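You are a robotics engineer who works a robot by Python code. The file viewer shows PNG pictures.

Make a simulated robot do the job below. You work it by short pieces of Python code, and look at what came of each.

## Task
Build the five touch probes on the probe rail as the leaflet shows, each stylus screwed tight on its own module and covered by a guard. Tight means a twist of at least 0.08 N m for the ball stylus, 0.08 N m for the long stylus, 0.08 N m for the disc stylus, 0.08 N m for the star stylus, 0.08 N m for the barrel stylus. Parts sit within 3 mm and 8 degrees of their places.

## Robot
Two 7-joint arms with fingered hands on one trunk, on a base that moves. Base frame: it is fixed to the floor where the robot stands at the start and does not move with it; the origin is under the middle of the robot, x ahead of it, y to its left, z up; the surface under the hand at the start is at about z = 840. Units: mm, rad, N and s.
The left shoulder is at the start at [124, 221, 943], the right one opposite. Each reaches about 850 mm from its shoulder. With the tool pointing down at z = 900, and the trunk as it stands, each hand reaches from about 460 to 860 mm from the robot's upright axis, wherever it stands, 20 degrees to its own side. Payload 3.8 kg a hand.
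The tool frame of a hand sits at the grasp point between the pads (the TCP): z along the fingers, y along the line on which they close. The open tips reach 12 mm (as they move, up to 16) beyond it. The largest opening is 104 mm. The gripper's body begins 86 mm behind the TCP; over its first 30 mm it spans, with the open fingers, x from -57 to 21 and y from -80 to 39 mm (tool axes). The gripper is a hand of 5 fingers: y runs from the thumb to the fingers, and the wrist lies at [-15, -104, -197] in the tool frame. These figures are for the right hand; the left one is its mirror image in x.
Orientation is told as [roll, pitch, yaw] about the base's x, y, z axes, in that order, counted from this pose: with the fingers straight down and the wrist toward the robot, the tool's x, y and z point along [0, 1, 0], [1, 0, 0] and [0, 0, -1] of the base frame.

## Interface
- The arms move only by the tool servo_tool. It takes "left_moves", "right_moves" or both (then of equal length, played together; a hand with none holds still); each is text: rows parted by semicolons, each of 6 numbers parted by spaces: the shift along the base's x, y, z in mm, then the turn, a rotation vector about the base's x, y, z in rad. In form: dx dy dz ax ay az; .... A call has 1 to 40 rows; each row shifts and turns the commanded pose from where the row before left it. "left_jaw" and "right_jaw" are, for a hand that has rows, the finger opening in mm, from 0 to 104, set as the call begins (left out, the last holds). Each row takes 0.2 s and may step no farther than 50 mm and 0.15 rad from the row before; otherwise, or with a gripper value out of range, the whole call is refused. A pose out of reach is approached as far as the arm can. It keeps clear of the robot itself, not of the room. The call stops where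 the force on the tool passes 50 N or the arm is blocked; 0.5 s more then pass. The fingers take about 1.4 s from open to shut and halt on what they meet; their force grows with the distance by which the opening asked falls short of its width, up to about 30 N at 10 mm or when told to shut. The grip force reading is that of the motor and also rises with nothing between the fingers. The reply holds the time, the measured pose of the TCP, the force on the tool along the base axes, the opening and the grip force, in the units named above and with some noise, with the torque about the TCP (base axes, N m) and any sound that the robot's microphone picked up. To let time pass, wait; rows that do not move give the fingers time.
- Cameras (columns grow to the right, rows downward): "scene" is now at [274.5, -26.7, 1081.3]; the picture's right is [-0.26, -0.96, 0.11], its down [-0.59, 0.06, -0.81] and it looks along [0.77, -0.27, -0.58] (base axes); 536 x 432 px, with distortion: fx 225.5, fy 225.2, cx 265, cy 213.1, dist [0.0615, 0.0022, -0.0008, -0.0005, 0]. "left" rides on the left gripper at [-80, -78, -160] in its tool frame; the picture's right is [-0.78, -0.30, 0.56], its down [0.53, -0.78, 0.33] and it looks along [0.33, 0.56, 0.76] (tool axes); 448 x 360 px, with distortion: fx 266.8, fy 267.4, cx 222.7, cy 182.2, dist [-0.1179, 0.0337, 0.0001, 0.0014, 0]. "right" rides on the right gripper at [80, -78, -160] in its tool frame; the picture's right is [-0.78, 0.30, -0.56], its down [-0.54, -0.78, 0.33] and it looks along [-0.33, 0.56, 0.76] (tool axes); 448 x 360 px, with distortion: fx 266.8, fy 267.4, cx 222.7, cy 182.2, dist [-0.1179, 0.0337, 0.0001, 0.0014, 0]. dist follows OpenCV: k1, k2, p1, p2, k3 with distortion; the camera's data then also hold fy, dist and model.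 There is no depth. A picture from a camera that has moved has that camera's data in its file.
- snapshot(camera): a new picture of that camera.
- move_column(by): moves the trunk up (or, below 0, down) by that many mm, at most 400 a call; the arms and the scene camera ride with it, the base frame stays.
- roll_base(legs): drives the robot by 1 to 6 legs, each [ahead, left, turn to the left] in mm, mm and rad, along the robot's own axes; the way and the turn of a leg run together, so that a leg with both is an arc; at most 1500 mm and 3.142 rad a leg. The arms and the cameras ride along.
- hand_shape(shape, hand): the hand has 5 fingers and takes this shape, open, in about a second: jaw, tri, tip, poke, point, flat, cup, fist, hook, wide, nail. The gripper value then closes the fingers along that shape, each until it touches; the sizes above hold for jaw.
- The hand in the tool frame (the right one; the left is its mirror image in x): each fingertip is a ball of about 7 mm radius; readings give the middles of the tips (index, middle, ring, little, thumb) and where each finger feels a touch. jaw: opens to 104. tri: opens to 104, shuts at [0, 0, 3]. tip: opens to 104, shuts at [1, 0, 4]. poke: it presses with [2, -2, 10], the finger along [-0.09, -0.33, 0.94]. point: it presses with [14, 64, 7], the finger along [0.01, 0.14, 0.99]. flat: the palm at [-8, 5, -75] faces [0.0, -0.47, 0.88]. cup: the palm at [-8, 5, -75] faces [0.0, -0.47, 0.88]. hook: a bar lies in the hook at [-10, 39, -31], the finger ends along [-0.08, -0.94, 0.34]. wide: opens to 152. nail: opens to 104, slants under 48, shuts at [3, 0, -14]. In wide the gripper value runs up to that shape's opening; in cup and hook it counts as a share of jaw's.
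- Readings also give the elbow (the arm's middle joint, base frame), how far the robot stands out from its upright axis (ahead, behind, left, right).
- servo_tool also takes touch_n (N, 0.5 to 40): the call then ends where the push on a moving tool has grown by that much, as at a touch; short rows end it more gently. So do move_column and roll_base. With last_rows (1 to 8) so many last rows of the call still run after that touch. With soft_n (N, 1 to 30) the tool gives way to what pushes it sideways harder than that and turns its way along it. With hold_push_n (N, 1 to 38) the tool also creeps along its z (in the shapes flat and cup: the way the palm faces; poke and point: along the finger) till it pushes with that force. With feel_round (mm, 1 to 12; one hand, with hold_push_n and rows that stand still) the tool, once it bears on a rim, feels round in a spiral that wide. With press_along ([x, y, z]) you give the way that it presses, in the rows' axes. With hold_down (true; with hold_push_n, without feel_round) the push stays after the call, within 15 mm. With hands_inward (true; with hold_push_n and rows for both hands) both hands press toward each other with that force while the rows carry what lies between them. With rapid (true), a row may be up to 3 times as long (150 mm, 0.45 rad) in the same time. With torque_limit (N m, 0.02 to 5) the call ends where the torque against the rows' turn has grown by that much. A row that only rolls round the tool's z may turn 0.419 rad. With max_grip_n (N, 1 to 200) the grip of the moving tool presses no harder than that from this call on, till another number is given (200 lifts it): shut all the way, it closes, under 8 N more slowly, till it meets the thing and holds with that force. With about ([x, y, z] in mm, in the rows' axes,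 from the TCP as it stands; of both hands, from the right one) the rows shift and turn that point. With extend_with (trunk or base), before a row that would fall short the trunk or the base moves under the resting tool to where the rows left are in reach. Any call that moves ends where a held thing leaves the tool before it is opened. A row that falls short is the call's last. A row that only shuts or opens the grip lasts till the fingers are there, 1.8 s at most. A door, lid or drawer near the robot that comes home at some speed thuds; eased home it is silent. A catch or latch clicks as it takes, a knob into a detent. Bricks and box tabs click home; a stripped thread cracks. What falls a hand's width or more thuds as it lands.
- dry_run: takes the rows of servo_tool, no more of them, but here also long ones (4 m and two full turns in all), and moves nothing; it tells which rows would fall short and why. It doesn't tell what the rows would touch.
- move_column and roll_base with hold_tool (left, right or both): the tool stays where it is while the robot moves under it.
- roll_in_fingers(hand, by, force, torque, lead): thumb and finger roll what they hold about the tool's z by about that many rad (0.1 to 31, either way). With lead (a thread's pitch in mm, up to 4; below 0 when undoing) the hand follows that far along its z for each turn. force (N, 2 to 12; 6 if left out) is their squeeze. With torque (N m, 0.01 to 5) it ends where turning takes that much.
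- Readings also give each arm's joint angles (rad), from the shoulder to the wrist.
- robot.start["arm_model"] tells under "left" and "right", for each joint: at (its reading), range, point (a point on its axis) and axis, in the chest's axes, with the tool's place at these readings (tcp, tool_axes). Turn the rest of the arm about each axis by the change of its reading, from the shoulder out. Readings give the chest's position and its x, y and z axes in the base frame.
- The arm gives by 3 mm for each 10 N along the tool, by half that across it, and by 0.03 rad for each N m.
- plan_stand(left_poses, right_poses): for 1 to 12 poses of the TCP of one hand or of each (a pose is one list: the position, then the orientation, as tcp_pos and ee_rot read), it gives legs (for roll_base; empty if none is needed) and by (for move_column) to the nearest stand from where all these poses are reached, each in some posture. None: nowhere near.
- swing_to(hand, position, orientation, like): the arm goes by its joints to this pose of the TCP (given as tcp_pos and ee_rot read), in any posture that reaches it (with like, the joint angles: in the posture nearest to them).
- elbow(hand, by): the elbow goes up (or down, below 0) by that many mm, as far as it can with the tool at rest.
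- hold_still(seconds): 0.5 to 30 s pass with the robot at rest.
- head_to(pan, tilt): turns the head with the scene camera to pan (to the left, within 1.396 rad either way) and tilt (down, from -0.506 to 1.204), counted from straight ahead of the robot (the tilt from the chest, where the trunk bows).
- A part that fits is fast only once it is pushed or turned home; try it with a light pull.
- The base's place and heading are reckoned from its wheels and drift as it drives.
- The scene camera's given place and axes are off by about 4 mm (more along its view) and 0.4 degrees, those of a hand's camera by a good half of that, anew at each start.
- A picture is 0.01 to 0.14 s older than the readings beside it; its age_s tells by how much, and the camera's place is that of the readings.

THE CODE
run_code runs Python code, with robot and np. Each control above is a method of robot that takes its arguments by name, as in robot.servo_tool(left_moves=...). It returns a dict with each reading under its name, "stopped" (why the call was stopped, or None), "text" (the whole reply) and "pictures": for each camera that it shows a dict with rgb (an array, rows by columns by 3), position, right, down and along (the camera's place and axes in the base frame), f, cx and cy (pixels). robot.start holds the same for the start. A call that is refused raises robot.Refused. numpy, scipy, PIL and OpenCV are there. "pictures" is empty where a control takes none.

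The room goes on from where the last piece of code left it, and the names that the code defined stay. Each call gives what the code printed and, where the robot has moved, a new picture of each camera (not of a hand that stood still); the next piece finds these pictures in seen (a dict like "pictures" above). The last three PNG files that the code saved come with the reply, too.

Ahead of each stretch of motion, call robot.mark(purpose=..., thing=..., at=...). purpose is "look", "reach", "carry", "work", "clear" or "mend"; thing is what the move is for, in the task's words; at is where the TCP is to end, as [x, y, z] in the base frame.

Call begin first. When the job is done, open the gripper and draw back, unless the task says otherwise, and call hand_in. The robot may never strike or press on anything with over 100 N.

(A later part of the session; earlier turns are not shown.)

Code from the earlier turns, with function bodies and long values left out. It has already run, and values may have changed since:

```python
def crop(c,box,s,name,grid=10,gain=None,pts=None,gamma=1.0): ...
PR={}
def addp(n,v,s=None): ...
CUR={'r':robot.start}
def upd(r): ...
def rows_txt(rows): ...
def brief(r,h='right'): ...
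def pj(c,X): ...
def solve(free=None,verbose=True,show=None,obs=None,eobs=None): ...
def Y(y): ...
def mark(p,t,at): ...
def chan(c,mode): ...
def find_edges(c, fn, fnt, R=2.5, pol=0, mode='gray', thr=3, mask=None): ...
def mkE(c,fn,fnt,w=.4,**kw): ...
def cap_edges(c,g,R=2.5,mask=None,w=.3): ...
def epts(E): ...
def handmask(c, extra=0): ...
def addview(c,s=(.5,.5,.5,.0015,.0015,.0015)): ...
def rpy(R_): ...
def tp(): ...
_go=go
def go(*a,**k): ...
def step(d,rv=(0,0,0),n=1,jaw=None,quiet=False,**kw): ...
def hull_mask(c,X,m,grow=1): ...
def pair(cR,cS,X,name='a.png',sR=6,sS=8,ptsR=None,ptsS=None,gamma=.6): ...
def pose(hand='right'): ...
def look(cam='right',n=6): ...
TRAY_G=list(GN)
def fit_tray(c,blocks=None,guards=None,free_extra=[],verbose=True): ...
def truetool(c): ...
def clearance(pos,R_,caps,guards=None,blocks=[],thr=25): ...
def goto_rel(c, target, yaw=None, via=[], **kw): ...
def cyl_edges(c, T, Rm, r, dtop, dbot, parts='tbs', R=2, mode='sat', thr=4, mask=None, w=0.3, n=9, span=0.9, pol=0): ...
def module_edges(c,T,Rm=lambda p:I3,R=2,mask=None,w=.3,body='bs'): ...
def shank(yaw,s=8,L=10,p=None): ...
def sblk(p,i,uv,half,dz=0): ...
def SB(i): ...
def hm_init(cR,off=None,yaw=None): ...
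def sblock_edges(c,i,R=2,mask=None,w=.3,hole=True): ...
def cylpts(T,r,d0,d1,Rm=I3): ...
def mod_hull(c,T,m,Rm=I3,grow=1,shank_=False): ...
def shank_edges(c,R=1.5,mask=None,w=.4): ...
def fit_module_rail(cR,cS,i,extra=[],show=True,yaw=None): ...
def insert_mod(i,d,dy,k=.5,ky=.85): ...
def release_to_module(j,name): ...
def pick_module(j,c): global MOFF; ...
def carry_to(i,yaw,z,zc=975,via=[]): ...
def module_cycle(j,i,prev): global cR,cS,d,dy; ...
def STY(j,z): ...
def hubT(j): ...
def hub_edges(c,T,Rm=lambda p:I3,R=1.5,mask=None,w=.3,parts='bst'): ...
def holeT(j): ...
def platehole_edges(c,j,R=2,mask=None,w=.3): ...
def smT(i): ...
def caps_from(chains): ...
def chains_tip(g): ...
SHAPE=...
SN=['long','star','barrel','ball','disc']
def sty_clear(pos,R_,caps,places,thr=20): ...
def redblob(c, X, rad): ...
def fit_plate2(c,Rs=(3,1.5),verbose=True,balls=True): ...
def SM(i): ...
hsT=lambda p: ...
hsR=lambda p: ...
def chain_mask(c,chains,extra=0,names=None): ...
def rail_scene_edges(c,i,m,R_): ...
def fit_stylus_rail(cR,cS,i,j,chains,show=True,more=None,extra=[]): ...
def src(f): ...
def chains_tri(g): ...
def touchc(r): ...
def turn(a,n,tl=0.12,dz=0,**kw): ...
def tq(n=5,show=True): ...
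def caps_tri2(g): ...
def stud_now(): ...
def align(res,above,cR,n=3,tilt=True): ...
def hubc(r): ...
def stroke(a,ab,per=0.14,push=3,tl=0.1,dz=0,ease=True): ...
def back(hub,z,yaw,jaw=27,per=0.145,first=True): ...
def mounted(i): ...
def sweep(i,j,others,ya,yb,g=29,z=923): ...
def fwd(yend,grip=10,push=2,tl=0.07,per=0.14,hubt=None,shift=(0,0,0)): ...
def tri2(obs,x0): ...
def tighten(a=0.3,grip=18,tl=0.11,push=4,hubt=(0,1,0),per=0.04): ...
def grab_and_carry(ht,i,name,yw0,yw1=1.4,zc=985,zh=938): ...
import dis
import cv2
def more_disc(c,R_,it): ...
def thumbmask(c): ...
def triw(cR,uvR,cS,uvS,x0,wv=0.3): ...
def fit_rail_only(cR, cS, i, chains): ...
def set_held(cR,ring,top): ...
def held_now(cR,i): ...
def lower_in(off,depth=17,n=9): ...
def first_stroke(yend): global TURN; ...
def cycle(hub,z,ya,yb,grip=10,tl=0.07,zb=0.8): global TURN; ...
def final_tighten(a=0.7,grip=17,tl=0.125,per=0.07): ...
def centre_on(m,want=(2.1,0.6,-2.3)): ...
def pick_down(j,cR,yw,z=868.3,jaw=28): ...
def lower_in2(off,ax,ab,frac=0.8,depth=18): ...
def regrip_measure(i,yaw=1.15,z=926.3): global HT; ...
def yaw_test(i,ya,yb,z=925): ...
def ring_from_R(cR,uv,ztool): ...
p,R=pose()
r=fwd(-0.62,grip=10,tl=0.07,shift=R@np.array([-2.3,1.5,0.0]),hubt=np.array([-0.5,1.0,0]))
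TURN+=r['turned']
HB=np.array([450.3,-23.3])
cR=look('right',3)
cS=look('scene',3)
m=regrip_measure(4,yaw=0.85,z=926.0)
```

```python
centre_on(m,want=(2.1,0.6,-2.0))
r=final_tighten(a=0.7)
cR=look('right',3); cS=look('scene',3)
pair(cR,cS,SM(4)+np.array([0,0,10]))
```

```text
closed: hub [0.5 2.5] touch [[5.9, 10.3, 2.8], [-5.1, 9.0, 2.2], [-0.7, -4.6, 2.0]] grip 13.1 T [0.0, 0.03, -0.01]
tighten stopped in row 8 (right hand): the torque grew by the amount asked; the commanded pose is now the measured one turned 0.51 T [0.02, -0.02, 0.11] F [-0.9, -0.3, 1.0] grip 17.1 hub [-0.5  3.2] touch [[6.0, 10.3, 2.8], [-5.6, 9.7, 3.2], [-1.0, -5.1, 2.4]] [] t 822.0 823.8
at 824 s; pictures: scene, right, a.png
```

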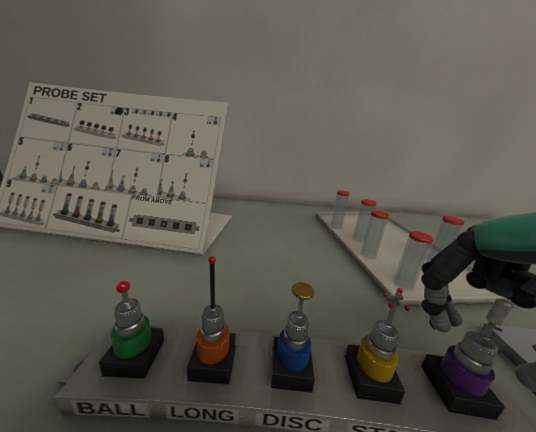

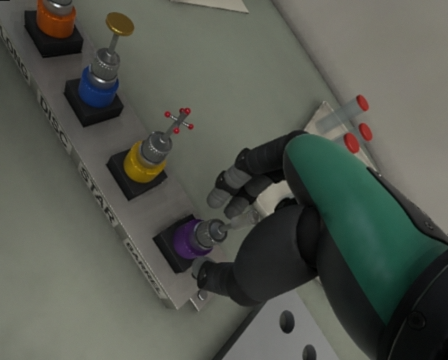

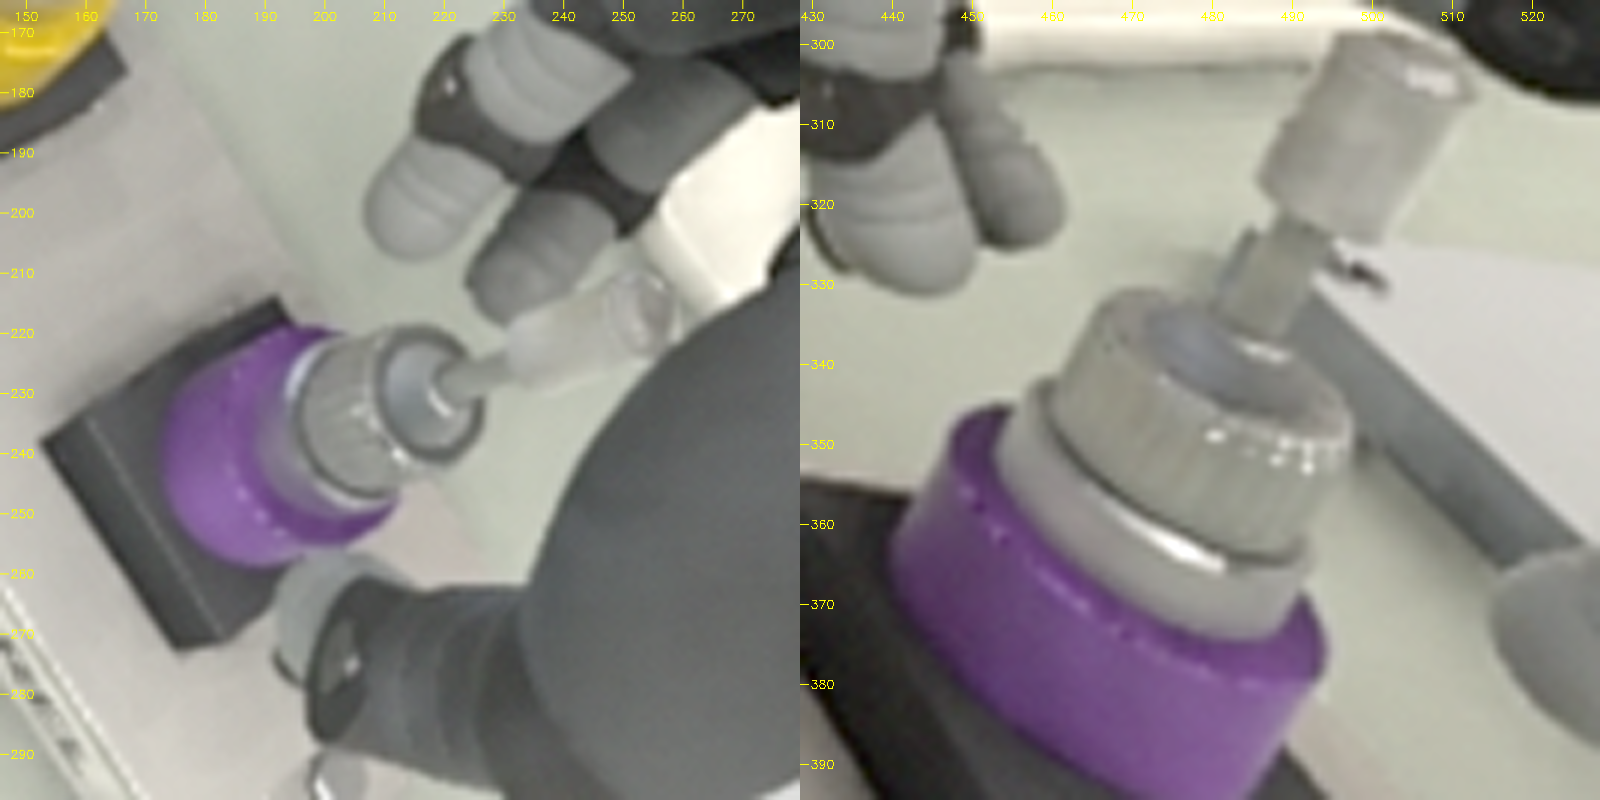

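```python
p0,R0=pose(); y0=rpy(R0)[2]
print(TRAY_G,[PR[g] for g in TRAY_G],PR['zg'],PR['gc'],PR['zt'],PR['rt'] if 'rt' in PR else None)
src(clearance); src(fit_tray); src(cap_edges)
def G(g,z): return np.r_[PR[g][:2],z]
rem=list(TRAY_G)
TOP={0:950,1:981,2:959,3:969,4:967}
for i,g in enumerate(['g1','g5','g2','g3','g4']):
    rem.remove(g)
    for yw in (0.0,0.3,0.6):
        cl=clearance(G(g,917),Y(yw),caps_tri2(44),guards=rem,thr=40)
        H=SM(i).copy(); H[2]=TOP[i]+80
        rows=[np.r_[0,0,1000-p0[2],0,0,0],np.r_[G(g,0)[:2]-p0[:2],0,0,0,yw-y0],np.r_[0,0,-85,0,0,0],np.r_[0,0,H[2]-915,0,0,0],np.r_[H[:2]-G(g,0)[:2],0,0,0,0.9-yw],np.r_[0,0,965-H[2],0,0,0]]
        print(g,i,yw,cl,robot.dry_run(right_moves=rows_txt(rows))['text'].split('\n')[0][:150])
```

```text
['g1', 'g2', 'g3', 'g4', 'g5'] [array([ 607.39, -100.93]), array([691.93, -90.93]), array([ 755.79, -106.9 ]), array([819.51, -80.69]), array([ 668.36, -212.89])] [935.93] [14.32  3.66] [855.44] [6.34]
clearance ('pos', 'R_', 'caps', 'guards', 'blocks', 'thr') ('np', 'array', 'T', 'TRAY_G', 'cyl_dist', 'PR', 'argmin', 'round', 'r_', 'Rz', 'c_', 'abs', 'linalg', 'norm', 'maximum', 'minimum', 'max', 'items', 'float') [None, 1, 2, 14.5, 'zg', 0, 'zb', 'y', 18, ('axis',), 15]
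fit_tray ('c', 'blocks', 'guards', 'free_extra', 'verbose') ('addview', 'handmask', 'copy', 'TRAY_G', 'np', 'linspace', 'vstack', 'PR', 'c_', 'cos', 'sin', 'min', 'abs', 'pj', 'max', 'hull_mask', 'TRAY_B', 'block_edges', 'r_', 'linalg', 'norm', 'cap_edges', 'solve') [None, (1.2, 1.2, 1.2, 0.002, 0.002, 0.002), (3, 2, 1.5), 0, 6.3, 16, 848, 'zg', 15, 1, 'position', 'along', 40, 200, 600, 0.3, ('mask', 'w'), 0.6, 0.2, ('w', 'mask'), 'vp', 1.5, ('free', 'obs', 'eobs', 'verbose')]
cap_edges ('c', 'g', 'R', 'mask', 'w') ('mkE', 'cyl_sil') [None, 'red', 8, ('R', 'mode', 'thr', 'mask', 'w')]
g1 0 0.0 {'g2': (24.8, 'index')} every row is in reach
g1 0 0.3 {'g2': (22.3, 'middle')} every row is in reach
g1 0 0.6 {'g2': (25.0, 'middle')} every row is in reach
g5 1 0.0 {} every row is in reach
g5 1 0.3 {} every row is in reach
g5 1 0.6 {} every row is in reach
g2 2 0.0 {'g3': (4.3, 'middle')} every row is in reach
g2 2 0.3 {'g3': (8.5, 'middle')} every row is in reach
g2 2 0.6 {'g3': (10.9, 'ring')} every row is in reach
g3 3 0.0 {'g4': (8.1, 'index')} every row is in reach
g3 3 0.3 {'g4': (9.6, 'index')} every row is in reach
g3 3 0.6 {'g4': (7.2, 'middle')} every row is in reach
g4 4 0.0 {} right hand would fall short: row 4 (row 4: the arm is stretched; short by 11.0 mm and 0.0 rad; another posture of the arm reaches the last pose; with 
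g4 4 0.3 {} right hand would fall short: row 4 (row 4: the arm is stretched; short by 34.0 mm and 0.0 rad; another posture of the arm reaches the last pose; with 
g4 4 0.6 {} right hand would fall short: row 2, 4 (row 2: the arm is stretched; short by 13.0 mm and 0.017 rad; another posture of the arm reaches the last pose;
at 824 s; pictures: scene
```

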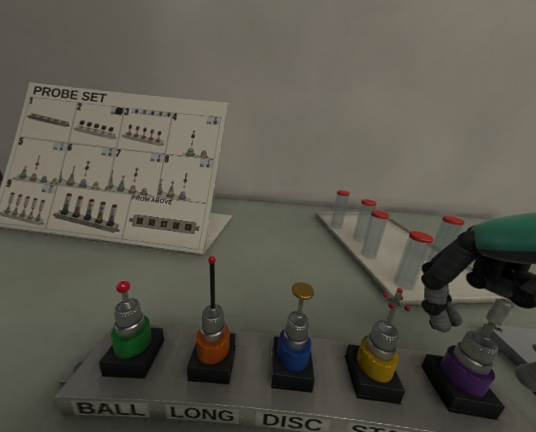

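```python
mark('reach','guard',G('g1',917).round().tolist())
p,R=pose()
r=go([(np.r_[p[:2],1000],Y(0.33)),(G('g1',995),Y(0.3)),(G('g1',958),Y(0.3))],jaw=44,rad=15); upd(r)
cR=look('right',6); cS=look('scene',4)
fit_tray(cR)
print(truetool(cR)[0],pose()[0],PR['g1'])
crop(cR,(130,190,260,290),8,'c.png',gamma=0.7)
crop(cS,(325,175,485,310),7,'b.png',gamma=0.7)
```

```text
t 826.0 stopped None | pos [606.5, -100.8, 959.5] rot [-0.001, -0.002, 0.303] F [-0.4, 0.2, -0.3] T [-0.01, 0.02, 0.0] gap 42.8 grip 0.1
    right joints allow a turn about the tool's z of: [1.571, -1.571]
    elbow [296.9, -295.4, 956.2] q [2.117, 1.234, -0.981, 1.857, 1.587, -1.607, 0.333]
    true tool [ 605.8 -100.3  960.2] [-0.002, -0.001, 0.303]
v141 [0.2301, -0.2446, 0.3484, -0.0002, -0.0003, -0.0004] +- [0.586, 0.549, 0.814, 0.002, 0.002, 0.002]
rms/max 
edges r0.20 r0.25
[ 606.05 -100.65  960.54] [ 605.79 -100.34  960.15] [ 607.39 -100.93]
at 826 s; pictures: scene, right, c.png, b.png
```

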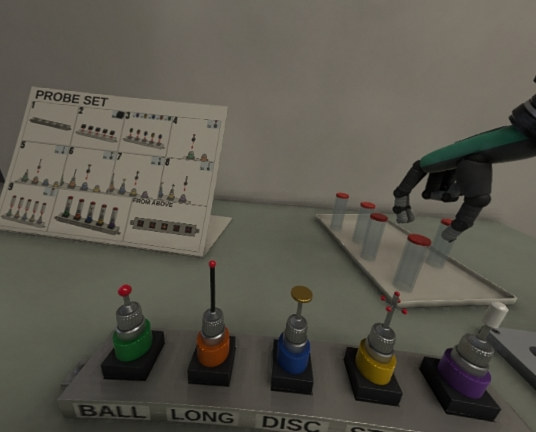

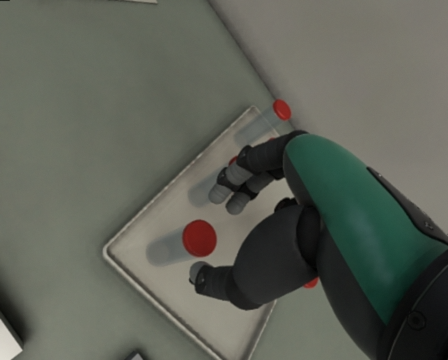

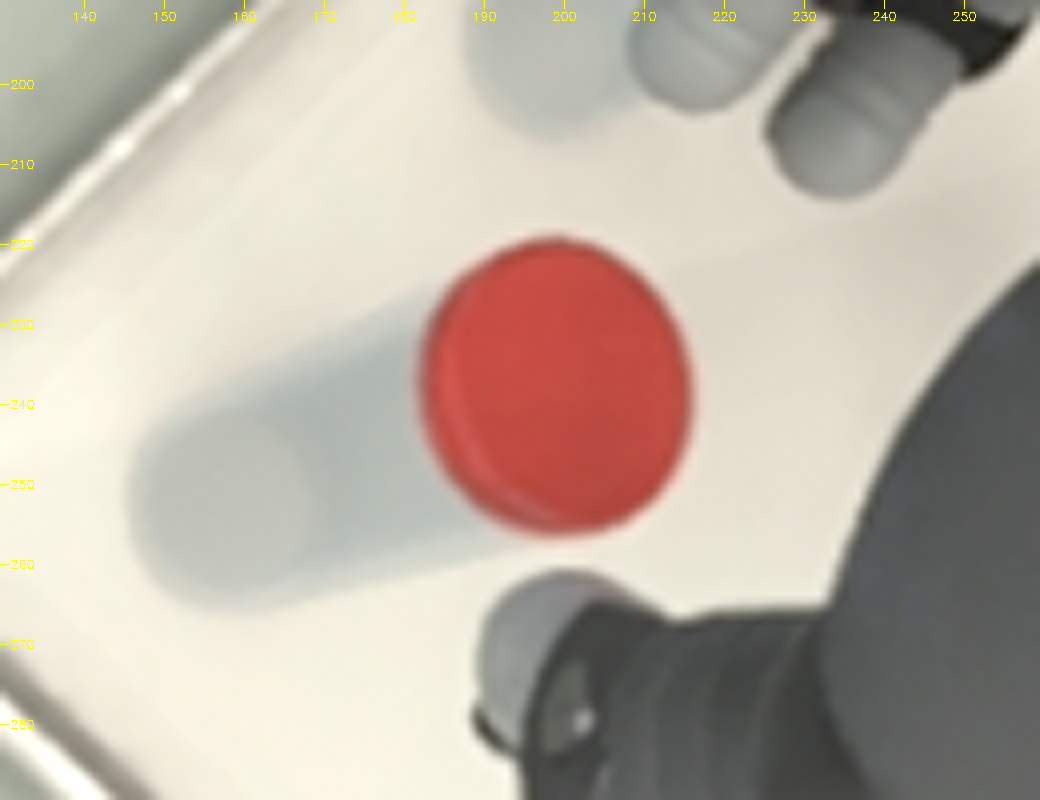

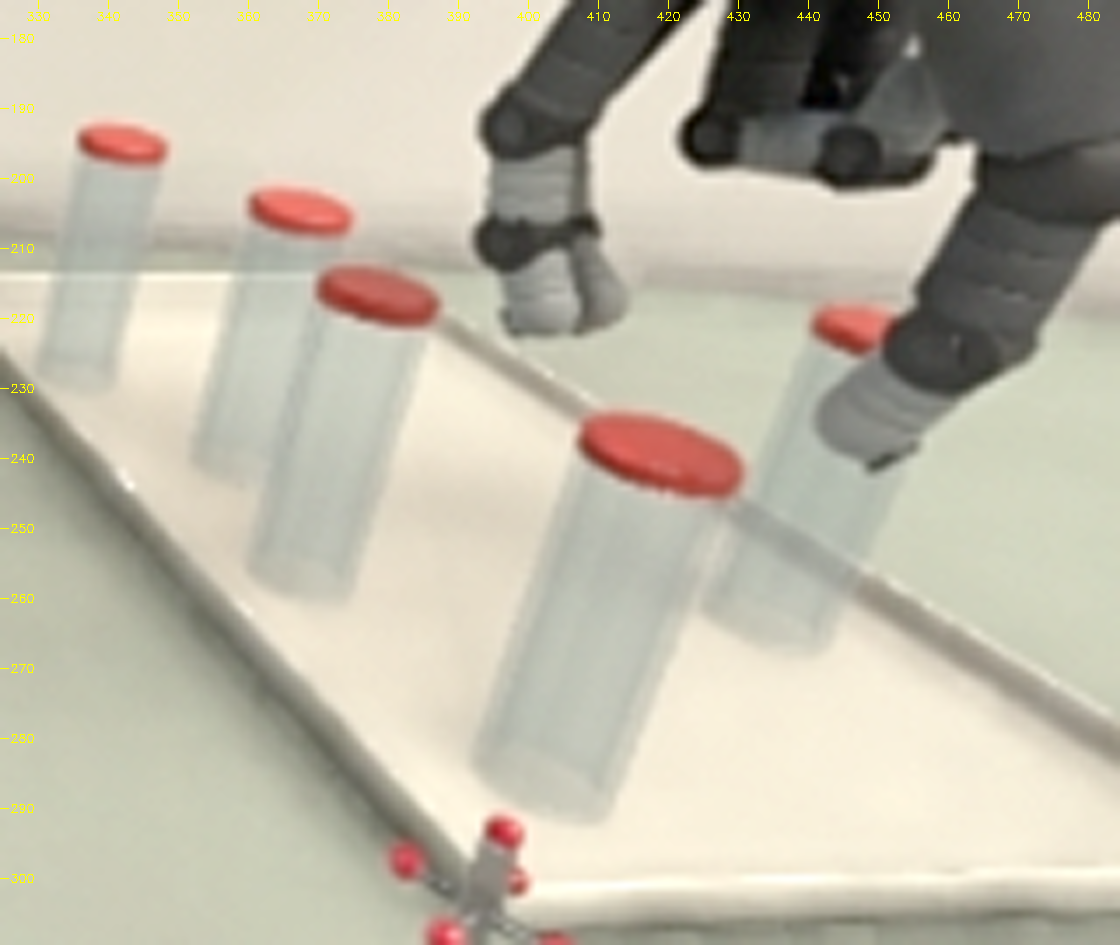

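```python
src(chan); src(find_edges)
ins=list(dis.get_instructions(chan)); print(' '.join(str(x.argrepr or x.opname) for x in ins)[:1200])
im=cR['rgb'].astype(float)
print(im[252,140],im[252,155],im[245,175],im[230,150], im.dtype, cR['rgb'].max())
from PIL import Image
d=(im[...,2]-im[...,0]); g=im.mean(2)
sub=lambda a:a[190:290,130:260]
def nrm(a): return np.clip((a-np.percentile(a,2))/(np.percentile(a,98)-np.percentile(a,2)),0,1)*255
Image.fromarray(np.hstack([nrm(np.clip(sub(d),-25,10)),nrm(sub(g))]).astype(np.uint8)).resize((1560,600),Image.BICUBIC).save('a.png')
```

```text
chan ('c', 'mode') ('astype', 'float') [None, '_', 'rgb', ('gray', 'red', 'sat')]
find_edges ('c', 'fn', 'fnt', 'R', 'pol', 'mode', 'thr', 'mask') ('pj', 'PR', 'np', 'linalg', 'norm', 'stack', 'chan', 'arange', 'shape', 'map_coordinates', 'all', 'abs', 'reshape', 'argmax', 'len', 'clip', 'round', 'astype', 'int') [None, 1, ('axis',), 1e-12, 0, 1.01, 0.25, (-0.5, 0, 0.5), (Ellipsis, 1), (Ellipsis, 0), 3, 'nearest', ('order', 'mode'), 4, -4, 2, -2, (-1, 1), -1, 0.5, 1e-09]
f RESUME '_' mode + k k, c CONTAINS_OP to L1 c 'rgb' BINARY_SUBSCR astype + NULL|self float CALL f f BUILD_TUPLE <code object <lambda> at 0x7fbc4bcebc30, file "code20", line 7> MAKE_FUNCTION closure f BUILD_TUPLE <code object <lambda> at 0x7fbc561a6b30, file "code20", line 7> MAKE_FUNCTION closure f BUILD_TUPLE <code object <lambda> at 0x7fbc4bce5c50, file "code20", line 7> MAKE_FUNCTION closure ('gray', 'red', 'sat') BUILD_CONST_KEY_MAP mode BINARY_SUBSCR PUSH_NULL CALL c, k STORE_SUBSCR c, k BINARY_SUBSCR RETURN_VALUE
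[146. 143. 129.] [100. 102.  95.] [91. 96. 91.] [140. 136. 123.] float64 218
at 826 s; pictures: a.png
```

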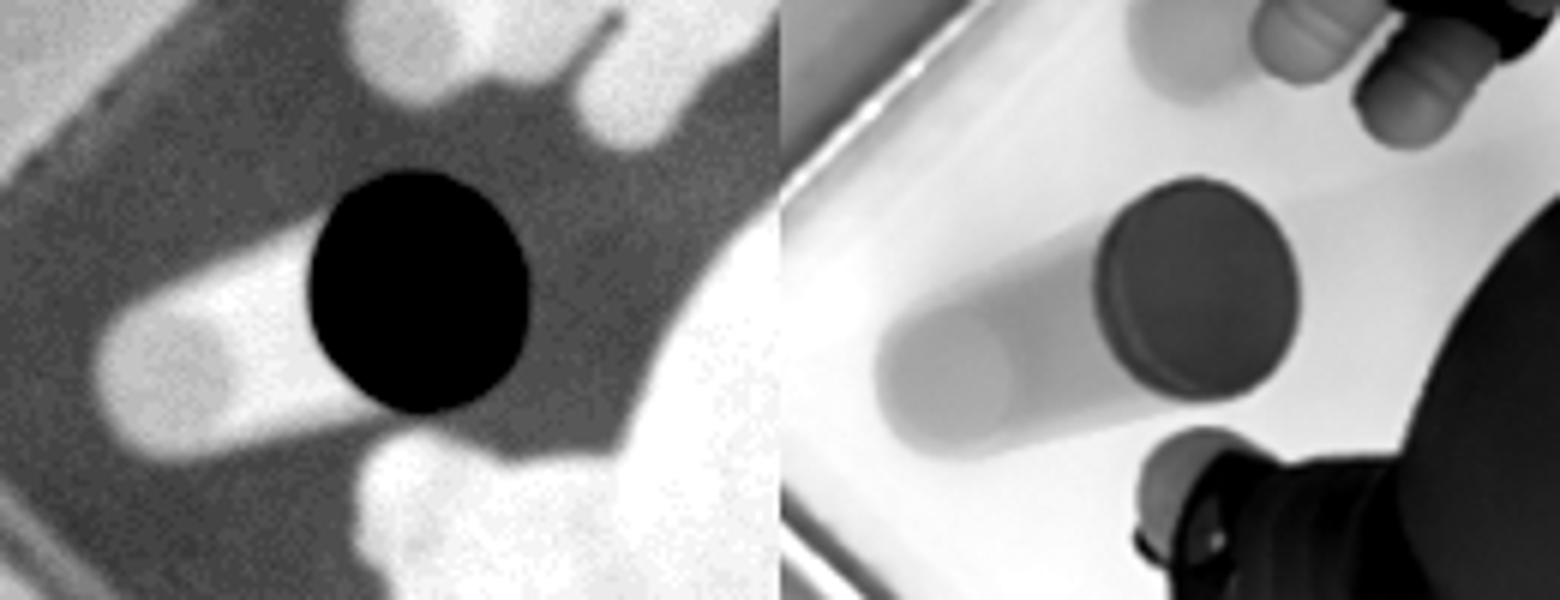

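```python
def addblue(c):
    f=c['rgb'].astype(float); c['_blue']=(f[...,2]-f[...,0])*2.0
addblue(cR); addblue(cS)
addp('tube',np.array([13.8,89.0]),(1.0,4.0))
gT=lambda p:np.r_[p['g1'][:2],p['zg'][0]]; I3=lambda p:np.eye(3)
for R_ in (3,2,1.5):
    E=cyl_edges(cR,gT,I3,lambda p:p['tube'][0],lambda p:30,lambda p:p['tube'][1],'bs',R=R_,mode='gray',thr=2,mask=np.ones((360,448),np.uint8),w=0.5,n=11,span=0.95)
    solve(free=['tube'],obs=[],eobs=E,verbose=R_==1.5)
print(PR['tube'])
B=gT(PR)-[0,0,PR['tube'][1]]
t=np.linspace(0,2*np.pi,40)
pts=np.vstack([pj(cR,B+np.c_[r_*np.cos(t),r_*np.sin(t),0*t]) for r_ in (PR['tube'][0],11.5)])
im=np.array(Image.fromarray(nrm(cR['rgb'].astype(float).mean(2)[225:280,135:200]).astype(np.uint8)).resize((65*14,55*14),Image.BICUBIC).convert('RGB'))
for u,v in pts: cv2.circle(im,(int((u-135+0.5)*14),int((v-225+0.5)*14)),2,(255,0,0),-1)
Image.fromarray(im).save('a.png')
```

```text
tube [14.6397, 88.6613] +- [0.186, 0.978]
rms/max 
edges r0.30 r0.38
[14.64 88.66]
at 826 s; pictures: a.png
```

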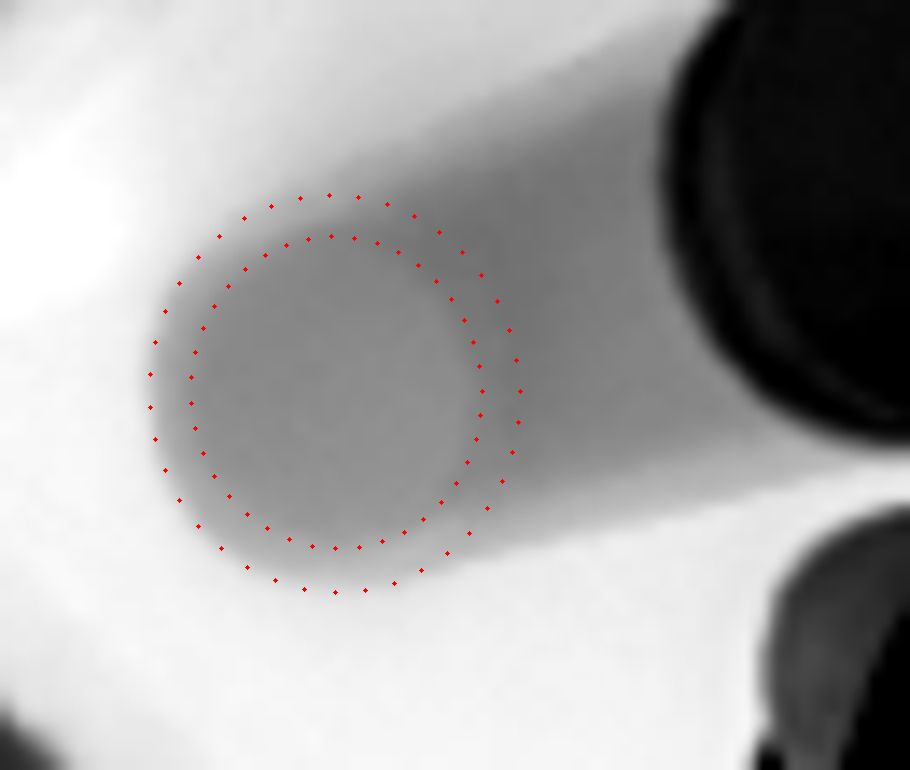

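```python
import inspect
print(brief(CUR['r']))
print(pose())
```

```text
t 826.0 stopped None | pos [606.5, -100.8, 959.5] rot [-0.001, -0.002, 0.303] F [-0.4, 0.2, -0.3] T [-0.01, 0.02, 0.0] gap 42.8 grip 0.1
    right joints allow a turn about the tool's z of: [1.571, -1.571]
None
(array([ 605.79, -100.34,  960.15]), array([[-0.3 ,  0.95,  0.  ],
       [ 0.95,  0.3 , -0.  ],
       [-0.  ,  0.  , -1.  ]]))
at 826 s; pictures: none, as the robot has not moved
```

```python
pair(cR,cS,G('g1',920),name='a.png',sR=3,sS=5)
crop(cS,(0,0,536,432),2,'b.png',grid=50,gamma=.7)
crop(cR,(0,0,448,360),2,'c.png',grid=50,gamma=.7)
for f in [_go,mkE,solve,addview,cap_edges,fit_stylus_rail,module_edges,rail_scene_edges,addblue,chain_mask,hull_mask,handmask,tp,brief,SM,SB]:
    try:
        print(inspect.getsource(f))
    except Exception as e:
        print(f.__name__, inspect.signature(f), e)
print(SHAPE,SN,TOP)
print({k:np.round(v,2).tolist() for k,v in PR.items() if not k.startswith('v')})
```

```text
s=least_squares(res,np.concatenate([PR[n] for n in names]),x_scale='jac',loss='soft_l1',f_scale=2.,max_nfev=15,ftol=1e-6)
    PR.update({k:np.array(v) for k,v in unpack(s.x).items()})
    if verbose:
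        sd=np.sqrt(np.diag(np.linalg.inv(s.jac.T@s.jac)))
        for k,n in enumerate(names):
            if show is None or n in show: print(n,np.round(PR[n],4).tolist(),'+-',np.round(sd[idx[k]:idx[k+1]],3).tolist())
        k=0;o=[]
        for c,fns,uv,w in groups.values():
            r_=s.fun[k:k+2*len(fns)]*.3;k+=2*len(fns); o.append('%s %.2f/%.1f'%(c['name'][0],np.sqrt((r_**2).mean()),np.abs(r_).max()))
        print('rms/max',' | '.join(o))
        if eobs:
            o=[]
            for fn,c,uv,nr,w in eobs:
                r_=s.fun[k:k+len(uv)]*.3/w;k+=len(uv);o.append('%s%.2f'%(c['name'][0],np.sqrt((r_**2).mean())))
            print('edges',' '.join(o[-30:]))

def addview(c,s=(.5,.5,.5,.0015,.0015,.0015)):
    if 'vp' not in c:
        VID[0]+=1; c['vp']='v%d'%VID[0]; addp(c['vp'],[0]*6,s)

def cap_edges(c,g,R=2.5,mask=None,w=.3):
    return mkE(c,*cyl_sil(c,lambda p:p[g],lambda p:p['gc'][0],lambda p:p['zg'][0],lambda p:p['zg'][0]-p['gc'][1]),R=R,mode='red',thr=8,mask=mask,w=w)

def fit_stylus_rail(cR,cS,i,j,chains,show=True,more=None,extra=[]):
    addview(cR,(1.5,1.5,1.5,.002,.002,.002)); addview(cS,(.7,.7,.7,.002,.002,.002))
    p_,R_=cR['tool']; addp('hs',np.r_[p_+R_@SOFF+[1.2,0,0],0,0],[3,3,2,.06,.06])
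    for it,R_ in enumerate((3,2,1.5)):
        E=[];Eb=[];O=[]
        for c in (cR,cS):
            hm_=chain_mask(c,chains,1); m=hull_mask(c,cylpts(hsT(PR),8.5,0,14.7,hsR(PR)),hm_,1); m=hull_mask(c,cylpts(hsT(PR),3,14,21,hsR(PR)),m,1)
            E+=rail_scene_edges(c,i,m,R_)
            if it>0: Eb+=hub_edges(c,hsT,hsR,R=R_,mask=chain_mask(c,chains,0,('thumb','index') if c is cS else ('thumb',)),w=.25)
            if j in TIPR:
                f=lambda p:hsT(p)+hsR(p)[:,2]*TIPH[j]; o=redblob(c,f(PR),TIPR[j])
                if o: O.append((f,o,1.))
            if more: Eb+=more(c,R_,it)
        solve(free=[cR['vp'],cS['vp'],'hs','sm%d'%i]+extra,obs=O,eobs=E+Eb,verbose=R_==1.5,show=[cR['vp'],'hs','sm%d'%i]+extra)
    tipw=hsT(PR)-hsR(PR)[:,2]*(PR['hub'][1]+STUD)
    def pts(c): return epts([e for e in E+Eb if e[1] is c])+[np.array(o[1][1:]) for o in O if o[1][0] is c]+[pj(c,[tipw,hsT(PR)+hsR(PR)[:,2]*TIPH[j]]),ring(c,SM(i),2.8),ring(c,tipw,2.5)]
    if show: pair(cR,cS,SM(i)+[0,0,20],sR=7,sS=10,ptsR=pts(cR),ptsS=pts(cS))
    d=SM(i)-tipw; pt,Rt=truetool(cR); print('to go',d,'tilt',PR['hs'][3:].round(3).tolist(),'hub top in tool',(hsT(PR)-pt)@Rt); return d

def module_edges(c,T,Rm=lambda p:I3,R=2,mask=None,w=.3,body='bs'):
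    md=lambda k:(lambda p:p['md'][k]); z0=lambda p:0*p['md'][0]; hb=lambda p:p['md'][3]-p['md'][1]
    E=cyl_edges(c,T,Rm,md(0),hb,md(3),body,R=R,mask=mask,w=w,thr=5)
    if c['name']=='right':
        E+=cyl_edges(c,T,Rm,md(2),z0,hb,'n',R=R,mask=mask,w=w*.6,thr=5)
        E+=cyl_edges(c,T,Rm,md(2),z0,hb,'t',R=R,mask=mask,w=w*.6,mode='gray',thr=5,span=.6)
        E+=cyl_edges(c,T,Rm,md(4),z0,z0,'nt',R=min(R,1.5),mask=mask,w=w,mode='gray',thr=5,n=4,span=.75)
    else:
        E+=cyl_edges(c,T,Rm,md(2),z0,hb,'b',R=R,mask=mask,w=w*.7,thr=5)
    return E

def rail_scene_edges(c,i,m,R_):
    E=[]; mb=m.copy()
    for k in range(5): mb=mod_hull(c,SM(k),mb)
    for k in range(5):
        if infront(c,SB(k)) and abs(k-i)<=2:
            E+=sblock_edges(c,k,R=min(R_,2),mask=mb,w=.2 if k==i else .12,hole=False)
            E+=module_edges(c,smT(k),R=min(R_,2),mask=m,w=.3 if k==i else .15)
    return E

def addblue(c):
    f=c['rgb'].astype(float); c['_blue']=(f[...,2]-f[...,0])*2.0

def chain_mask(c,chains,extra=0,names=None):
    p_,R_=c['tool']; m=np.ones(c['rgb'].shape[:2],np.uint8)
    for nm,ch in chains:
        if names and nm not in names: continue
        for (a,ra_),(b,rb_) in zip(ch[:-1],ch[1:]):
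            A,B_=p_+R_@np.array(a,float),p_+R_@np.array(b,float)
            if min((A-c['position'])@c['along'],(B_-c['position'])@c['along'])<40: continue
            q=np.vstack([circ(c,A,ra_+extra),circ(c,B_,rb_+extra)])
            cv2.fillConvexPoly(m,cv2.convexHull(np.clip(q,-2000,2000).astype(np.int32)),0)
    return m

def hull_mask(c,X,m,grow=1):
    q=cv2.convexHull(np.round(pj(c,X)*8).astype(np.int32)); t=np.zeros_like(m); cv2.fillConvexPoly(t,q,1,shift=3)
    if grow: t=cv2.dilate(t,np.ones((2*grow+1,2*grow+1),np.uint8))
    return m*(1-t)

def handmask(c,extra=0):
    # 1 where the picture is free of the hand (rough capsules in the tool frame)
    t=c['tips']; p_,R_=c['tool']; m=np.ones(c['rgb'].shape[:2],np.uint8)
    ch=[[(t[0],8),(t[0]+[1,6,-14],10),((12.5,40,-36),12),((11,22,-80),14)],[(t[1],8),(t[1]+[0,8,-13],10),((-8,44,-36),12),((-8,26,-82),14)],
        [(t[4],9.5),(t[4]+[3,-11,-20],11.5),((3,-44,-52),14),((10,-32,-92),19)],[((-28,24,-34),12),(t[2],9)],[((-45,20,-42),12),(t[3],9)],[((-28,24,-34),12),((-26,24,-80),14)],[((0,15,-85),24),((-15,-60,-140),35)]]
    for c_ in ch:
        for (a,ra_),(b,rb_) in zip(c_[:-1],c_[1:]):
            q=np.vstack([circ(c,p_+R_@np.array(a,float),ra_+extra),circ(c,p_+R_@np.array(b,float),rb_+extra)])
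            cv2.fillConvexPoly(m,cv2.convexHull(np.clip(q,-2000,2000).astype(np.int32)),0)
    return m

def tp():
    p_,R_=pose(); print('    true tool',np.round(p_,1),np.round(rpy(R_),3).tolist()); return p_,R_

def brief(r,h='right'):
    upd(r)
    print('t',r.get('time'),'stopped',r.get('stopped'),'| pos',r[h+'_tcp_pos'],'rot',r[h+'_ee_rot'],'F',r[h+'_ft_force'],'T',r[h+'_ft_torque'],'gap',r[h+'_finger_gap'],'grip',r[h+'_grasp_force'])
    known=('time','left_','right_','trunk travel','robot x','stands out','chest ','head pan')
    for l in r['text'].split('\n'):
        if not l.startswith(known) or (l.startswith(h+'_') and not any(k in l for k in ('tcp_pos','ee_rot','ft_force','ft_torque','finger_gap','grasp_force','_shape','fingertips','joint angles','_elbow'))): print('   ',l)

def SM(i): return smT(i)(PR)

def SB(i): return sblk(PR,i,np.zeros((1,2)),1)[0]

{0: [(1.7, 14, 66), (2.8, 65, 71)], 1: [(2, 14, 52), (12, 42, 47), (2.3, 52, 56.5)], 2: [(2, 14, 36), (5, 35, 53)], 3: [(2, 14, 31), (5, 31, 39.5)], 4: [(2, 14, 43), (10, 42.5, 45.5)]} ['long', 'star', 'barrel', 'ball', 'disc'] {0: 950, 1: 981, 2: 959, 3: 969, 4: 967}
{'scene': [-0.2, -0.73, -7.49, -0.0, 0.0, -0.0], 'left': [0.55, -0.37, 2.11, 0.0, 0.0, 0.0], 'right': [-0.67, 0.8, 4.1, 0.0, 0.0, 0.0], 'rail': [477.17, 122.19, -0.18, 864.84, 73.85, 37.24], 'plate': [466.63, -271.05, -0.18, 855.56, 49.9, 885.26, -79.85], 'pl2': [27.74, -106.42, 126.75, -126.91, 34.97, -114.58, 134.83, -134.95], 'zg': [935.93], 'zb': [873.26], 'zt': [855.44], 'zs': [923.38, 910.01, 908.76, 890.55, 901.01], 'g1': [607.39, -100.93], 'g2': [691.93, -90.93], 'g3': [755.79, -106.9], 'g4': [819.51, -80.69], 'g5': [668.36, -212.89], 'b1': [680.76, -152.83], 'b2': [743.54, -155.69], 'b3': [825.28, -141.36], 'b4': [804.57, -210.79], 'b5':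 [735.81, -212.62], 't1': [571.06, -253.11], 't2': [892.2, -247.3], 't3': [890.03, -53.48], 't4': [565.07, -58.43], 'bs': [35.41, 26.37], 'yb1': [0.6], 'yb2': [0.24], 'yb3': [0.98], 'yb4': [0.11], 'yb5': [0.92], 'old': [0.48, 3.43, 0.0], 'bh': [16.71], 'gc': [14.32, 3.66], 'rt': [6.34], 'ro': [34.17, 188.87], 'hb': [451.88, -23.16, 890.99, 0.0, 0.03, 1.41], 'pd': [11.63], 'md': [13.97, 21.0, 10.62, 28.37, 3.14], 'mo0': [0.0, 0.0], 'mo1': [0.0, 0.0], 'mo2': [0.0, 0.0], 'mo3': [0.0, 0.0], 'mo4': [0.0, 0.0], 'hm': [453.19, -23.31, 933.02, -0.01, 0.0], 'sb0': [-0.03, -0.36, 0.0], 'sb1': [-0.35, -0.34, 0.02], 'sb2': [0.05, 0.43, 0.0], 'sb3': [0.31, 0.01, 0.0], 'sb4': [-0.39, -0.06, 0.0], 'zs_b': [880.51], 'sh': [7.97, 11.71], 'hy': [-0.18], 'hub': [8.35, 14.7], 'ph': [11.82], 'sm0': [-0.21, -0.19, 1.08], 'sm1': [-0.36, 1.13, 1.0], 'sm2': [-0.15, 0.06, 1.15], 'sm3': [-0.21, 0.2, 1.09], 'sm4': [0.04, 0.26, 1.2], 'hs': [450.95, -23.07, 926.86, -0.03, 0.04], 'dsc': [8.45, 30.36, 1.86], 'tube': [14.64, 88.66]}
at 826 s; pictures: a.png, b.png, c.png
```

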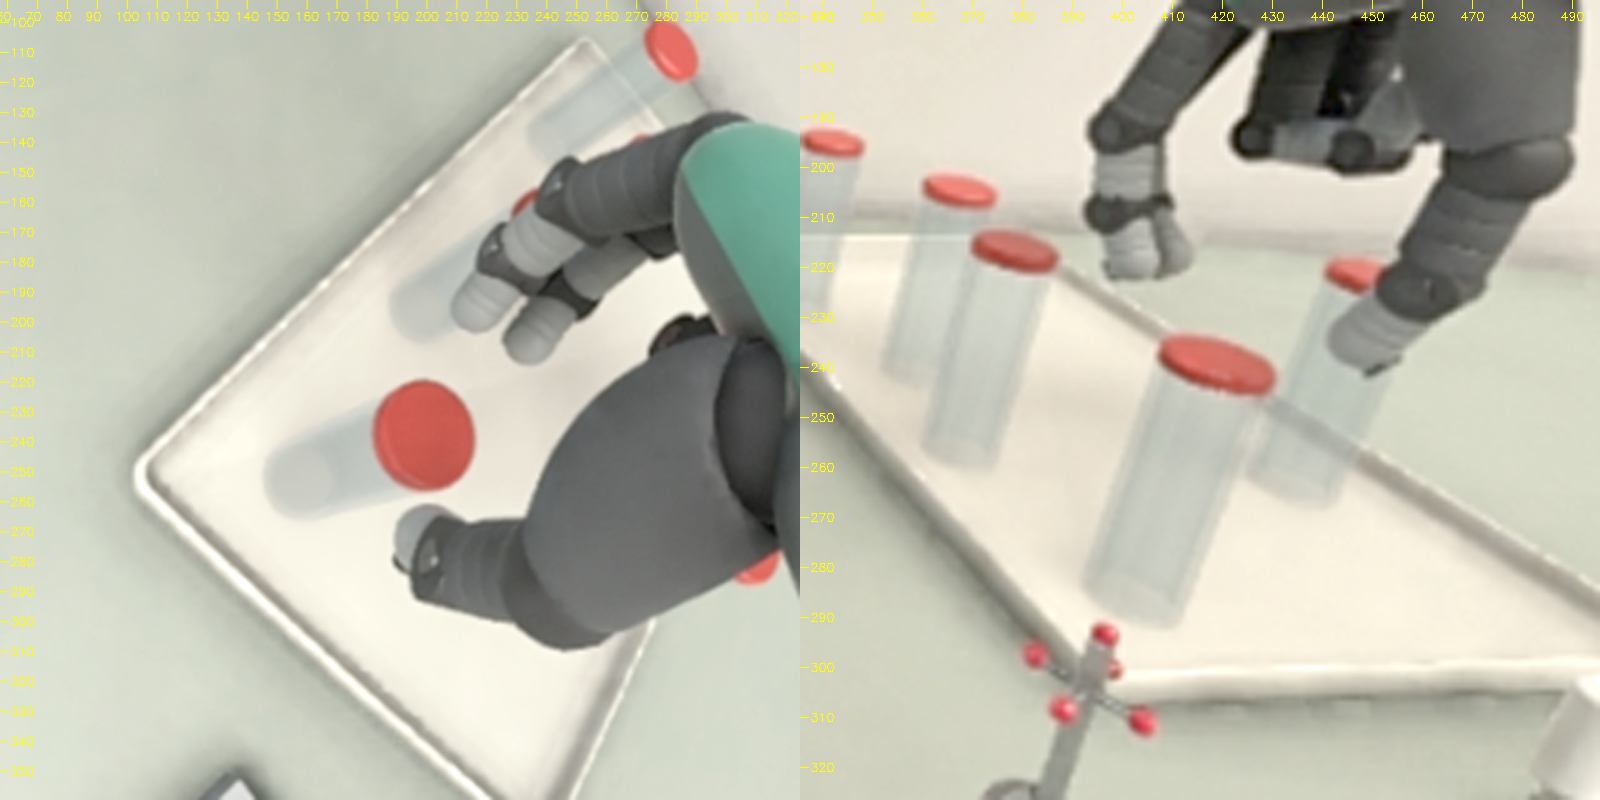

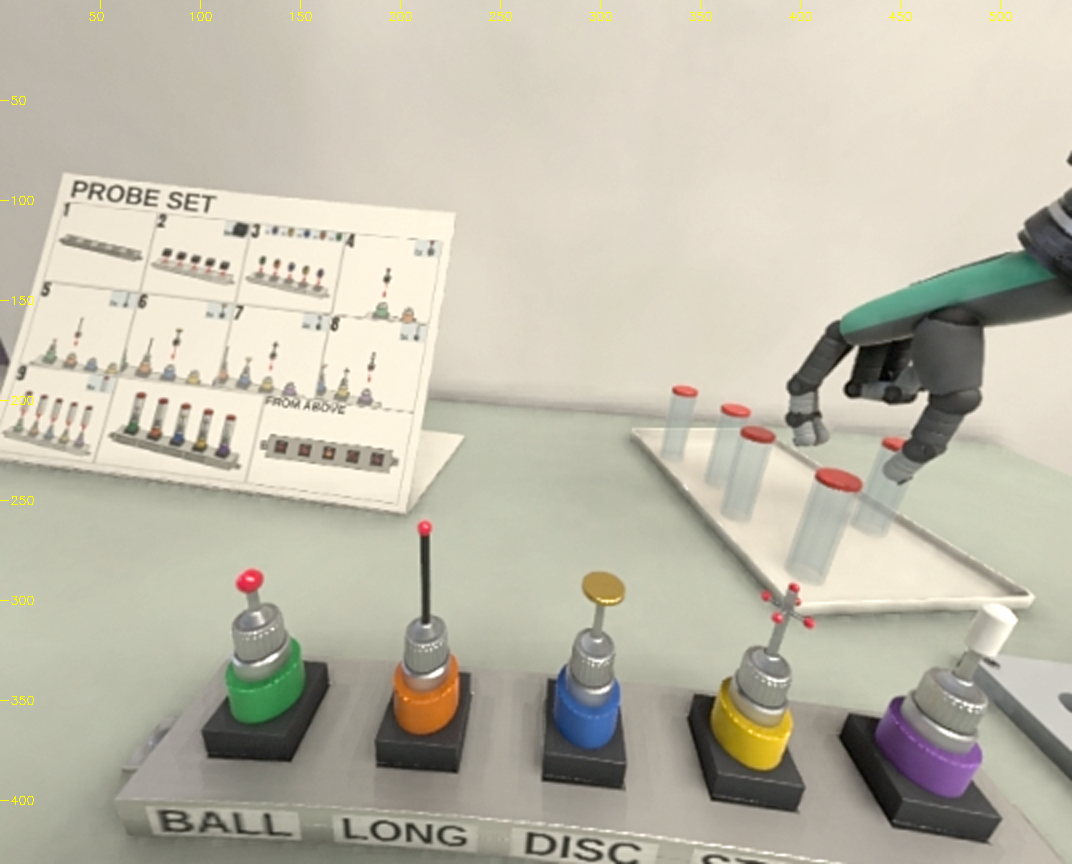

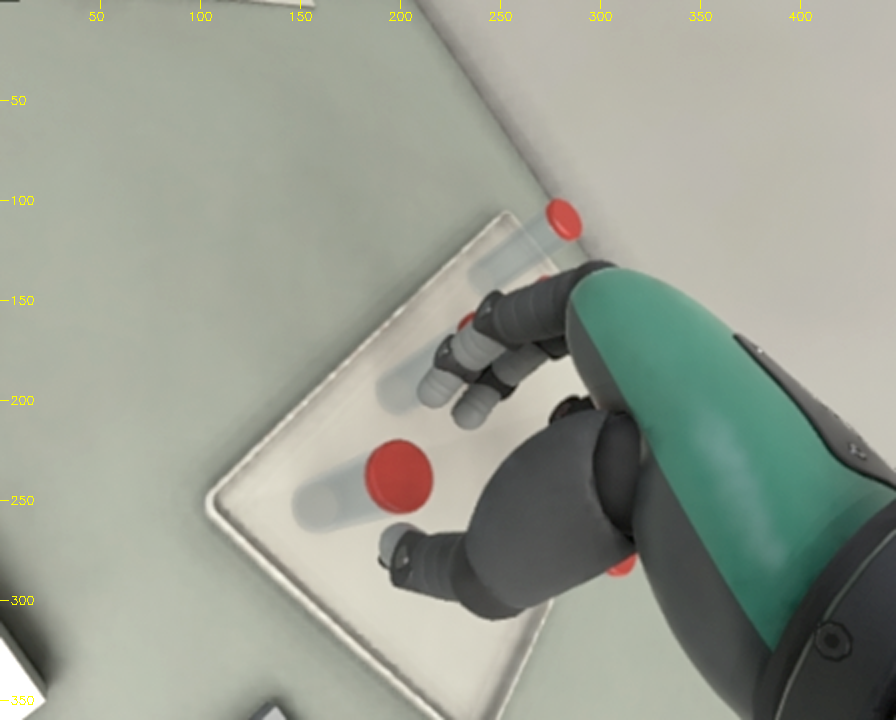

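```python
GOFF=np.array([0.9,1.5,0])
tgt=G('g1',917)-Y(0.303)@GOFF
print(tgt,Y(0.303))
mark('reach','guard',tgt)
r=goto_rel(cR,tgt,0.303,step=15)
cR=look('right',6); cS=look('scene',6)
E=fit_tray(cR)
pt,Rt=truetool(cR); print('true',pt,'guard in tool',(G('g1',917)-pt)@Rt)
print(CUR['r']['right_fingertips'])
pair(cR,cS,G('g1',905),name='a.png',sR=5,sS=7,ptsR=epts(E))
```

```text
[ 606.22 -102.24  917.  ] [[-0.3   0.95  0.  ]
 [ 0.95  0.3   0.  ]
 [ 0.    0.   -1.  ]]
t 827.5 stopped None | pos [605.9, -102.1, 913.6] rot [-0.001, -0.002, 0.303] F [0.4, 0.6, 0.3] T [0.01, 0.02, 0.0] gap 42.8 grip 0.0
    right joints allow a turn about the tool's z of: [1.92, -1.745]
    elbow [278.3, -305.8, 939.4] q [2.033, 1.316, -0.984, 1.946, 1.576, -1.51, 0.339]
    true tool [ 606.5 -102.6  914.9] [-0.002, -0.003, 0.301]
v142 [0.21, -0.3291, 0.0192, -0.0001, 0.0005, 0.0002] +- [0.577, 0.496, 0.71, 0.002, 0.002, 0.002]
rms/max 
edges r0.39 r0.43 r0.43 r0.38
true [ 606.63 -102.93  914.92] guard in tool [ 1.68  1.32 -2.08]
[[9.6, 28.5, 4.2], [-9.4, 29.6, 3.7], [-25.6, -6.8, -56.0], [-36.1, -9.4, -61.5], [0.1, -29.9, 3.2]]
at 827 s; pictures: scene, right, a.png
```

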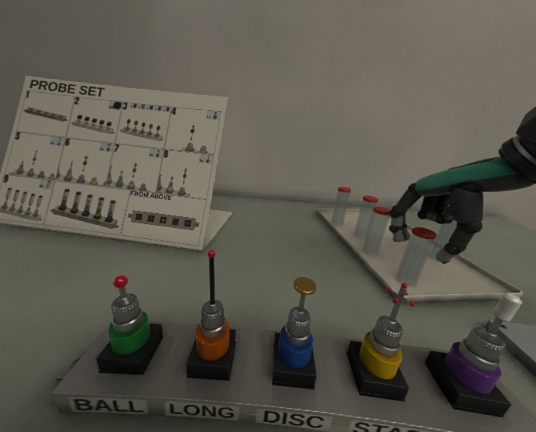

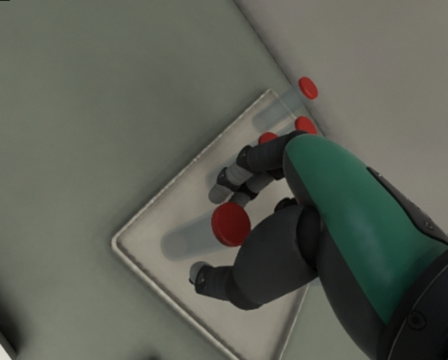

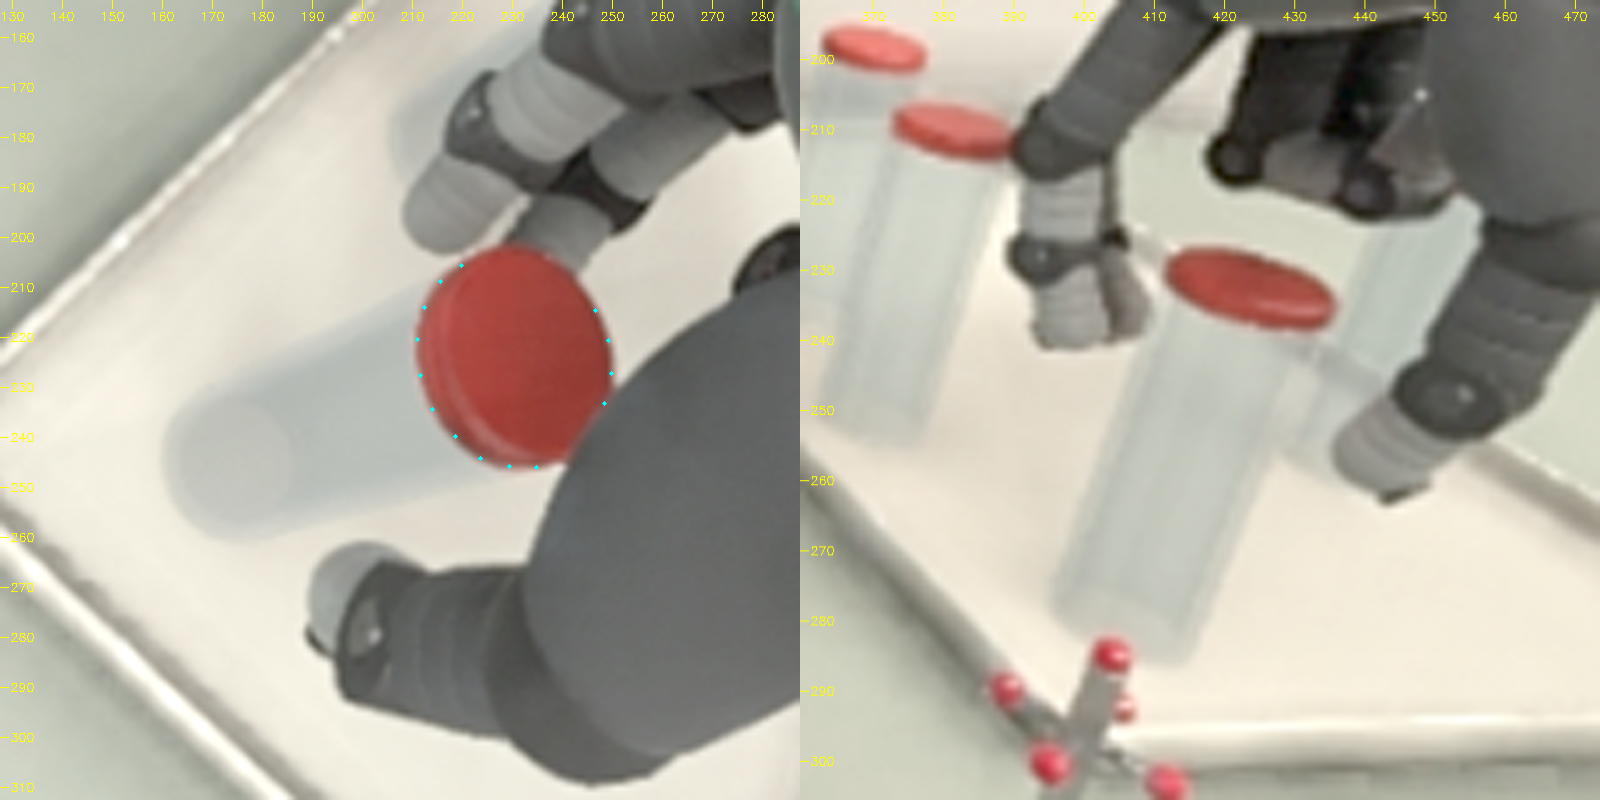

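```python
mark('reach','guard',pose()[0])
cR0=cR
r=step([0,0,0],n=1,jaw=0,max_grip_n=7.5)
print(r['right_fingertips'],hubc(r))
cR=look('right',6); cS=look('scene',6)
pair(cR,cS,G('g1',895),name='a.png',sR=5,sS=7)
```

```text
t 829.2 stopped None | pos [606.2, -102.0, 914.1] rot [-0.001, -0.004, 0.303] F [-0.1, 0.6, 0.2] T [0.03, -0.01, -0.02] gap 21.7 grip 6.0
    right_mean force: [-0.06, -0.26, 0.11]
    right_touch: [[7.1, 13.7, 4.1], [-5.9, 12.4, 4.2], -, -, [2.9, -13.7, 2.3]]
    right joints allow a turn about the tool's z of: [1.92, -1.745]
    true tool [ 606.8 -102.4  915.5] [-0.002, -0.005, 0.302]
[[8.7, 19.2, 4.4], [-8.3, 16.1, 4.1], [-24.3, -7.2, -59.1], [-36.1, -6.5, -66.3], [-0.2, -20.2, 2.7]] (array([ 3.48, -0.33,  3.3 ]), np.float64(20.2118542766991))
at 829 s; pictures: scene, right, a.png
```

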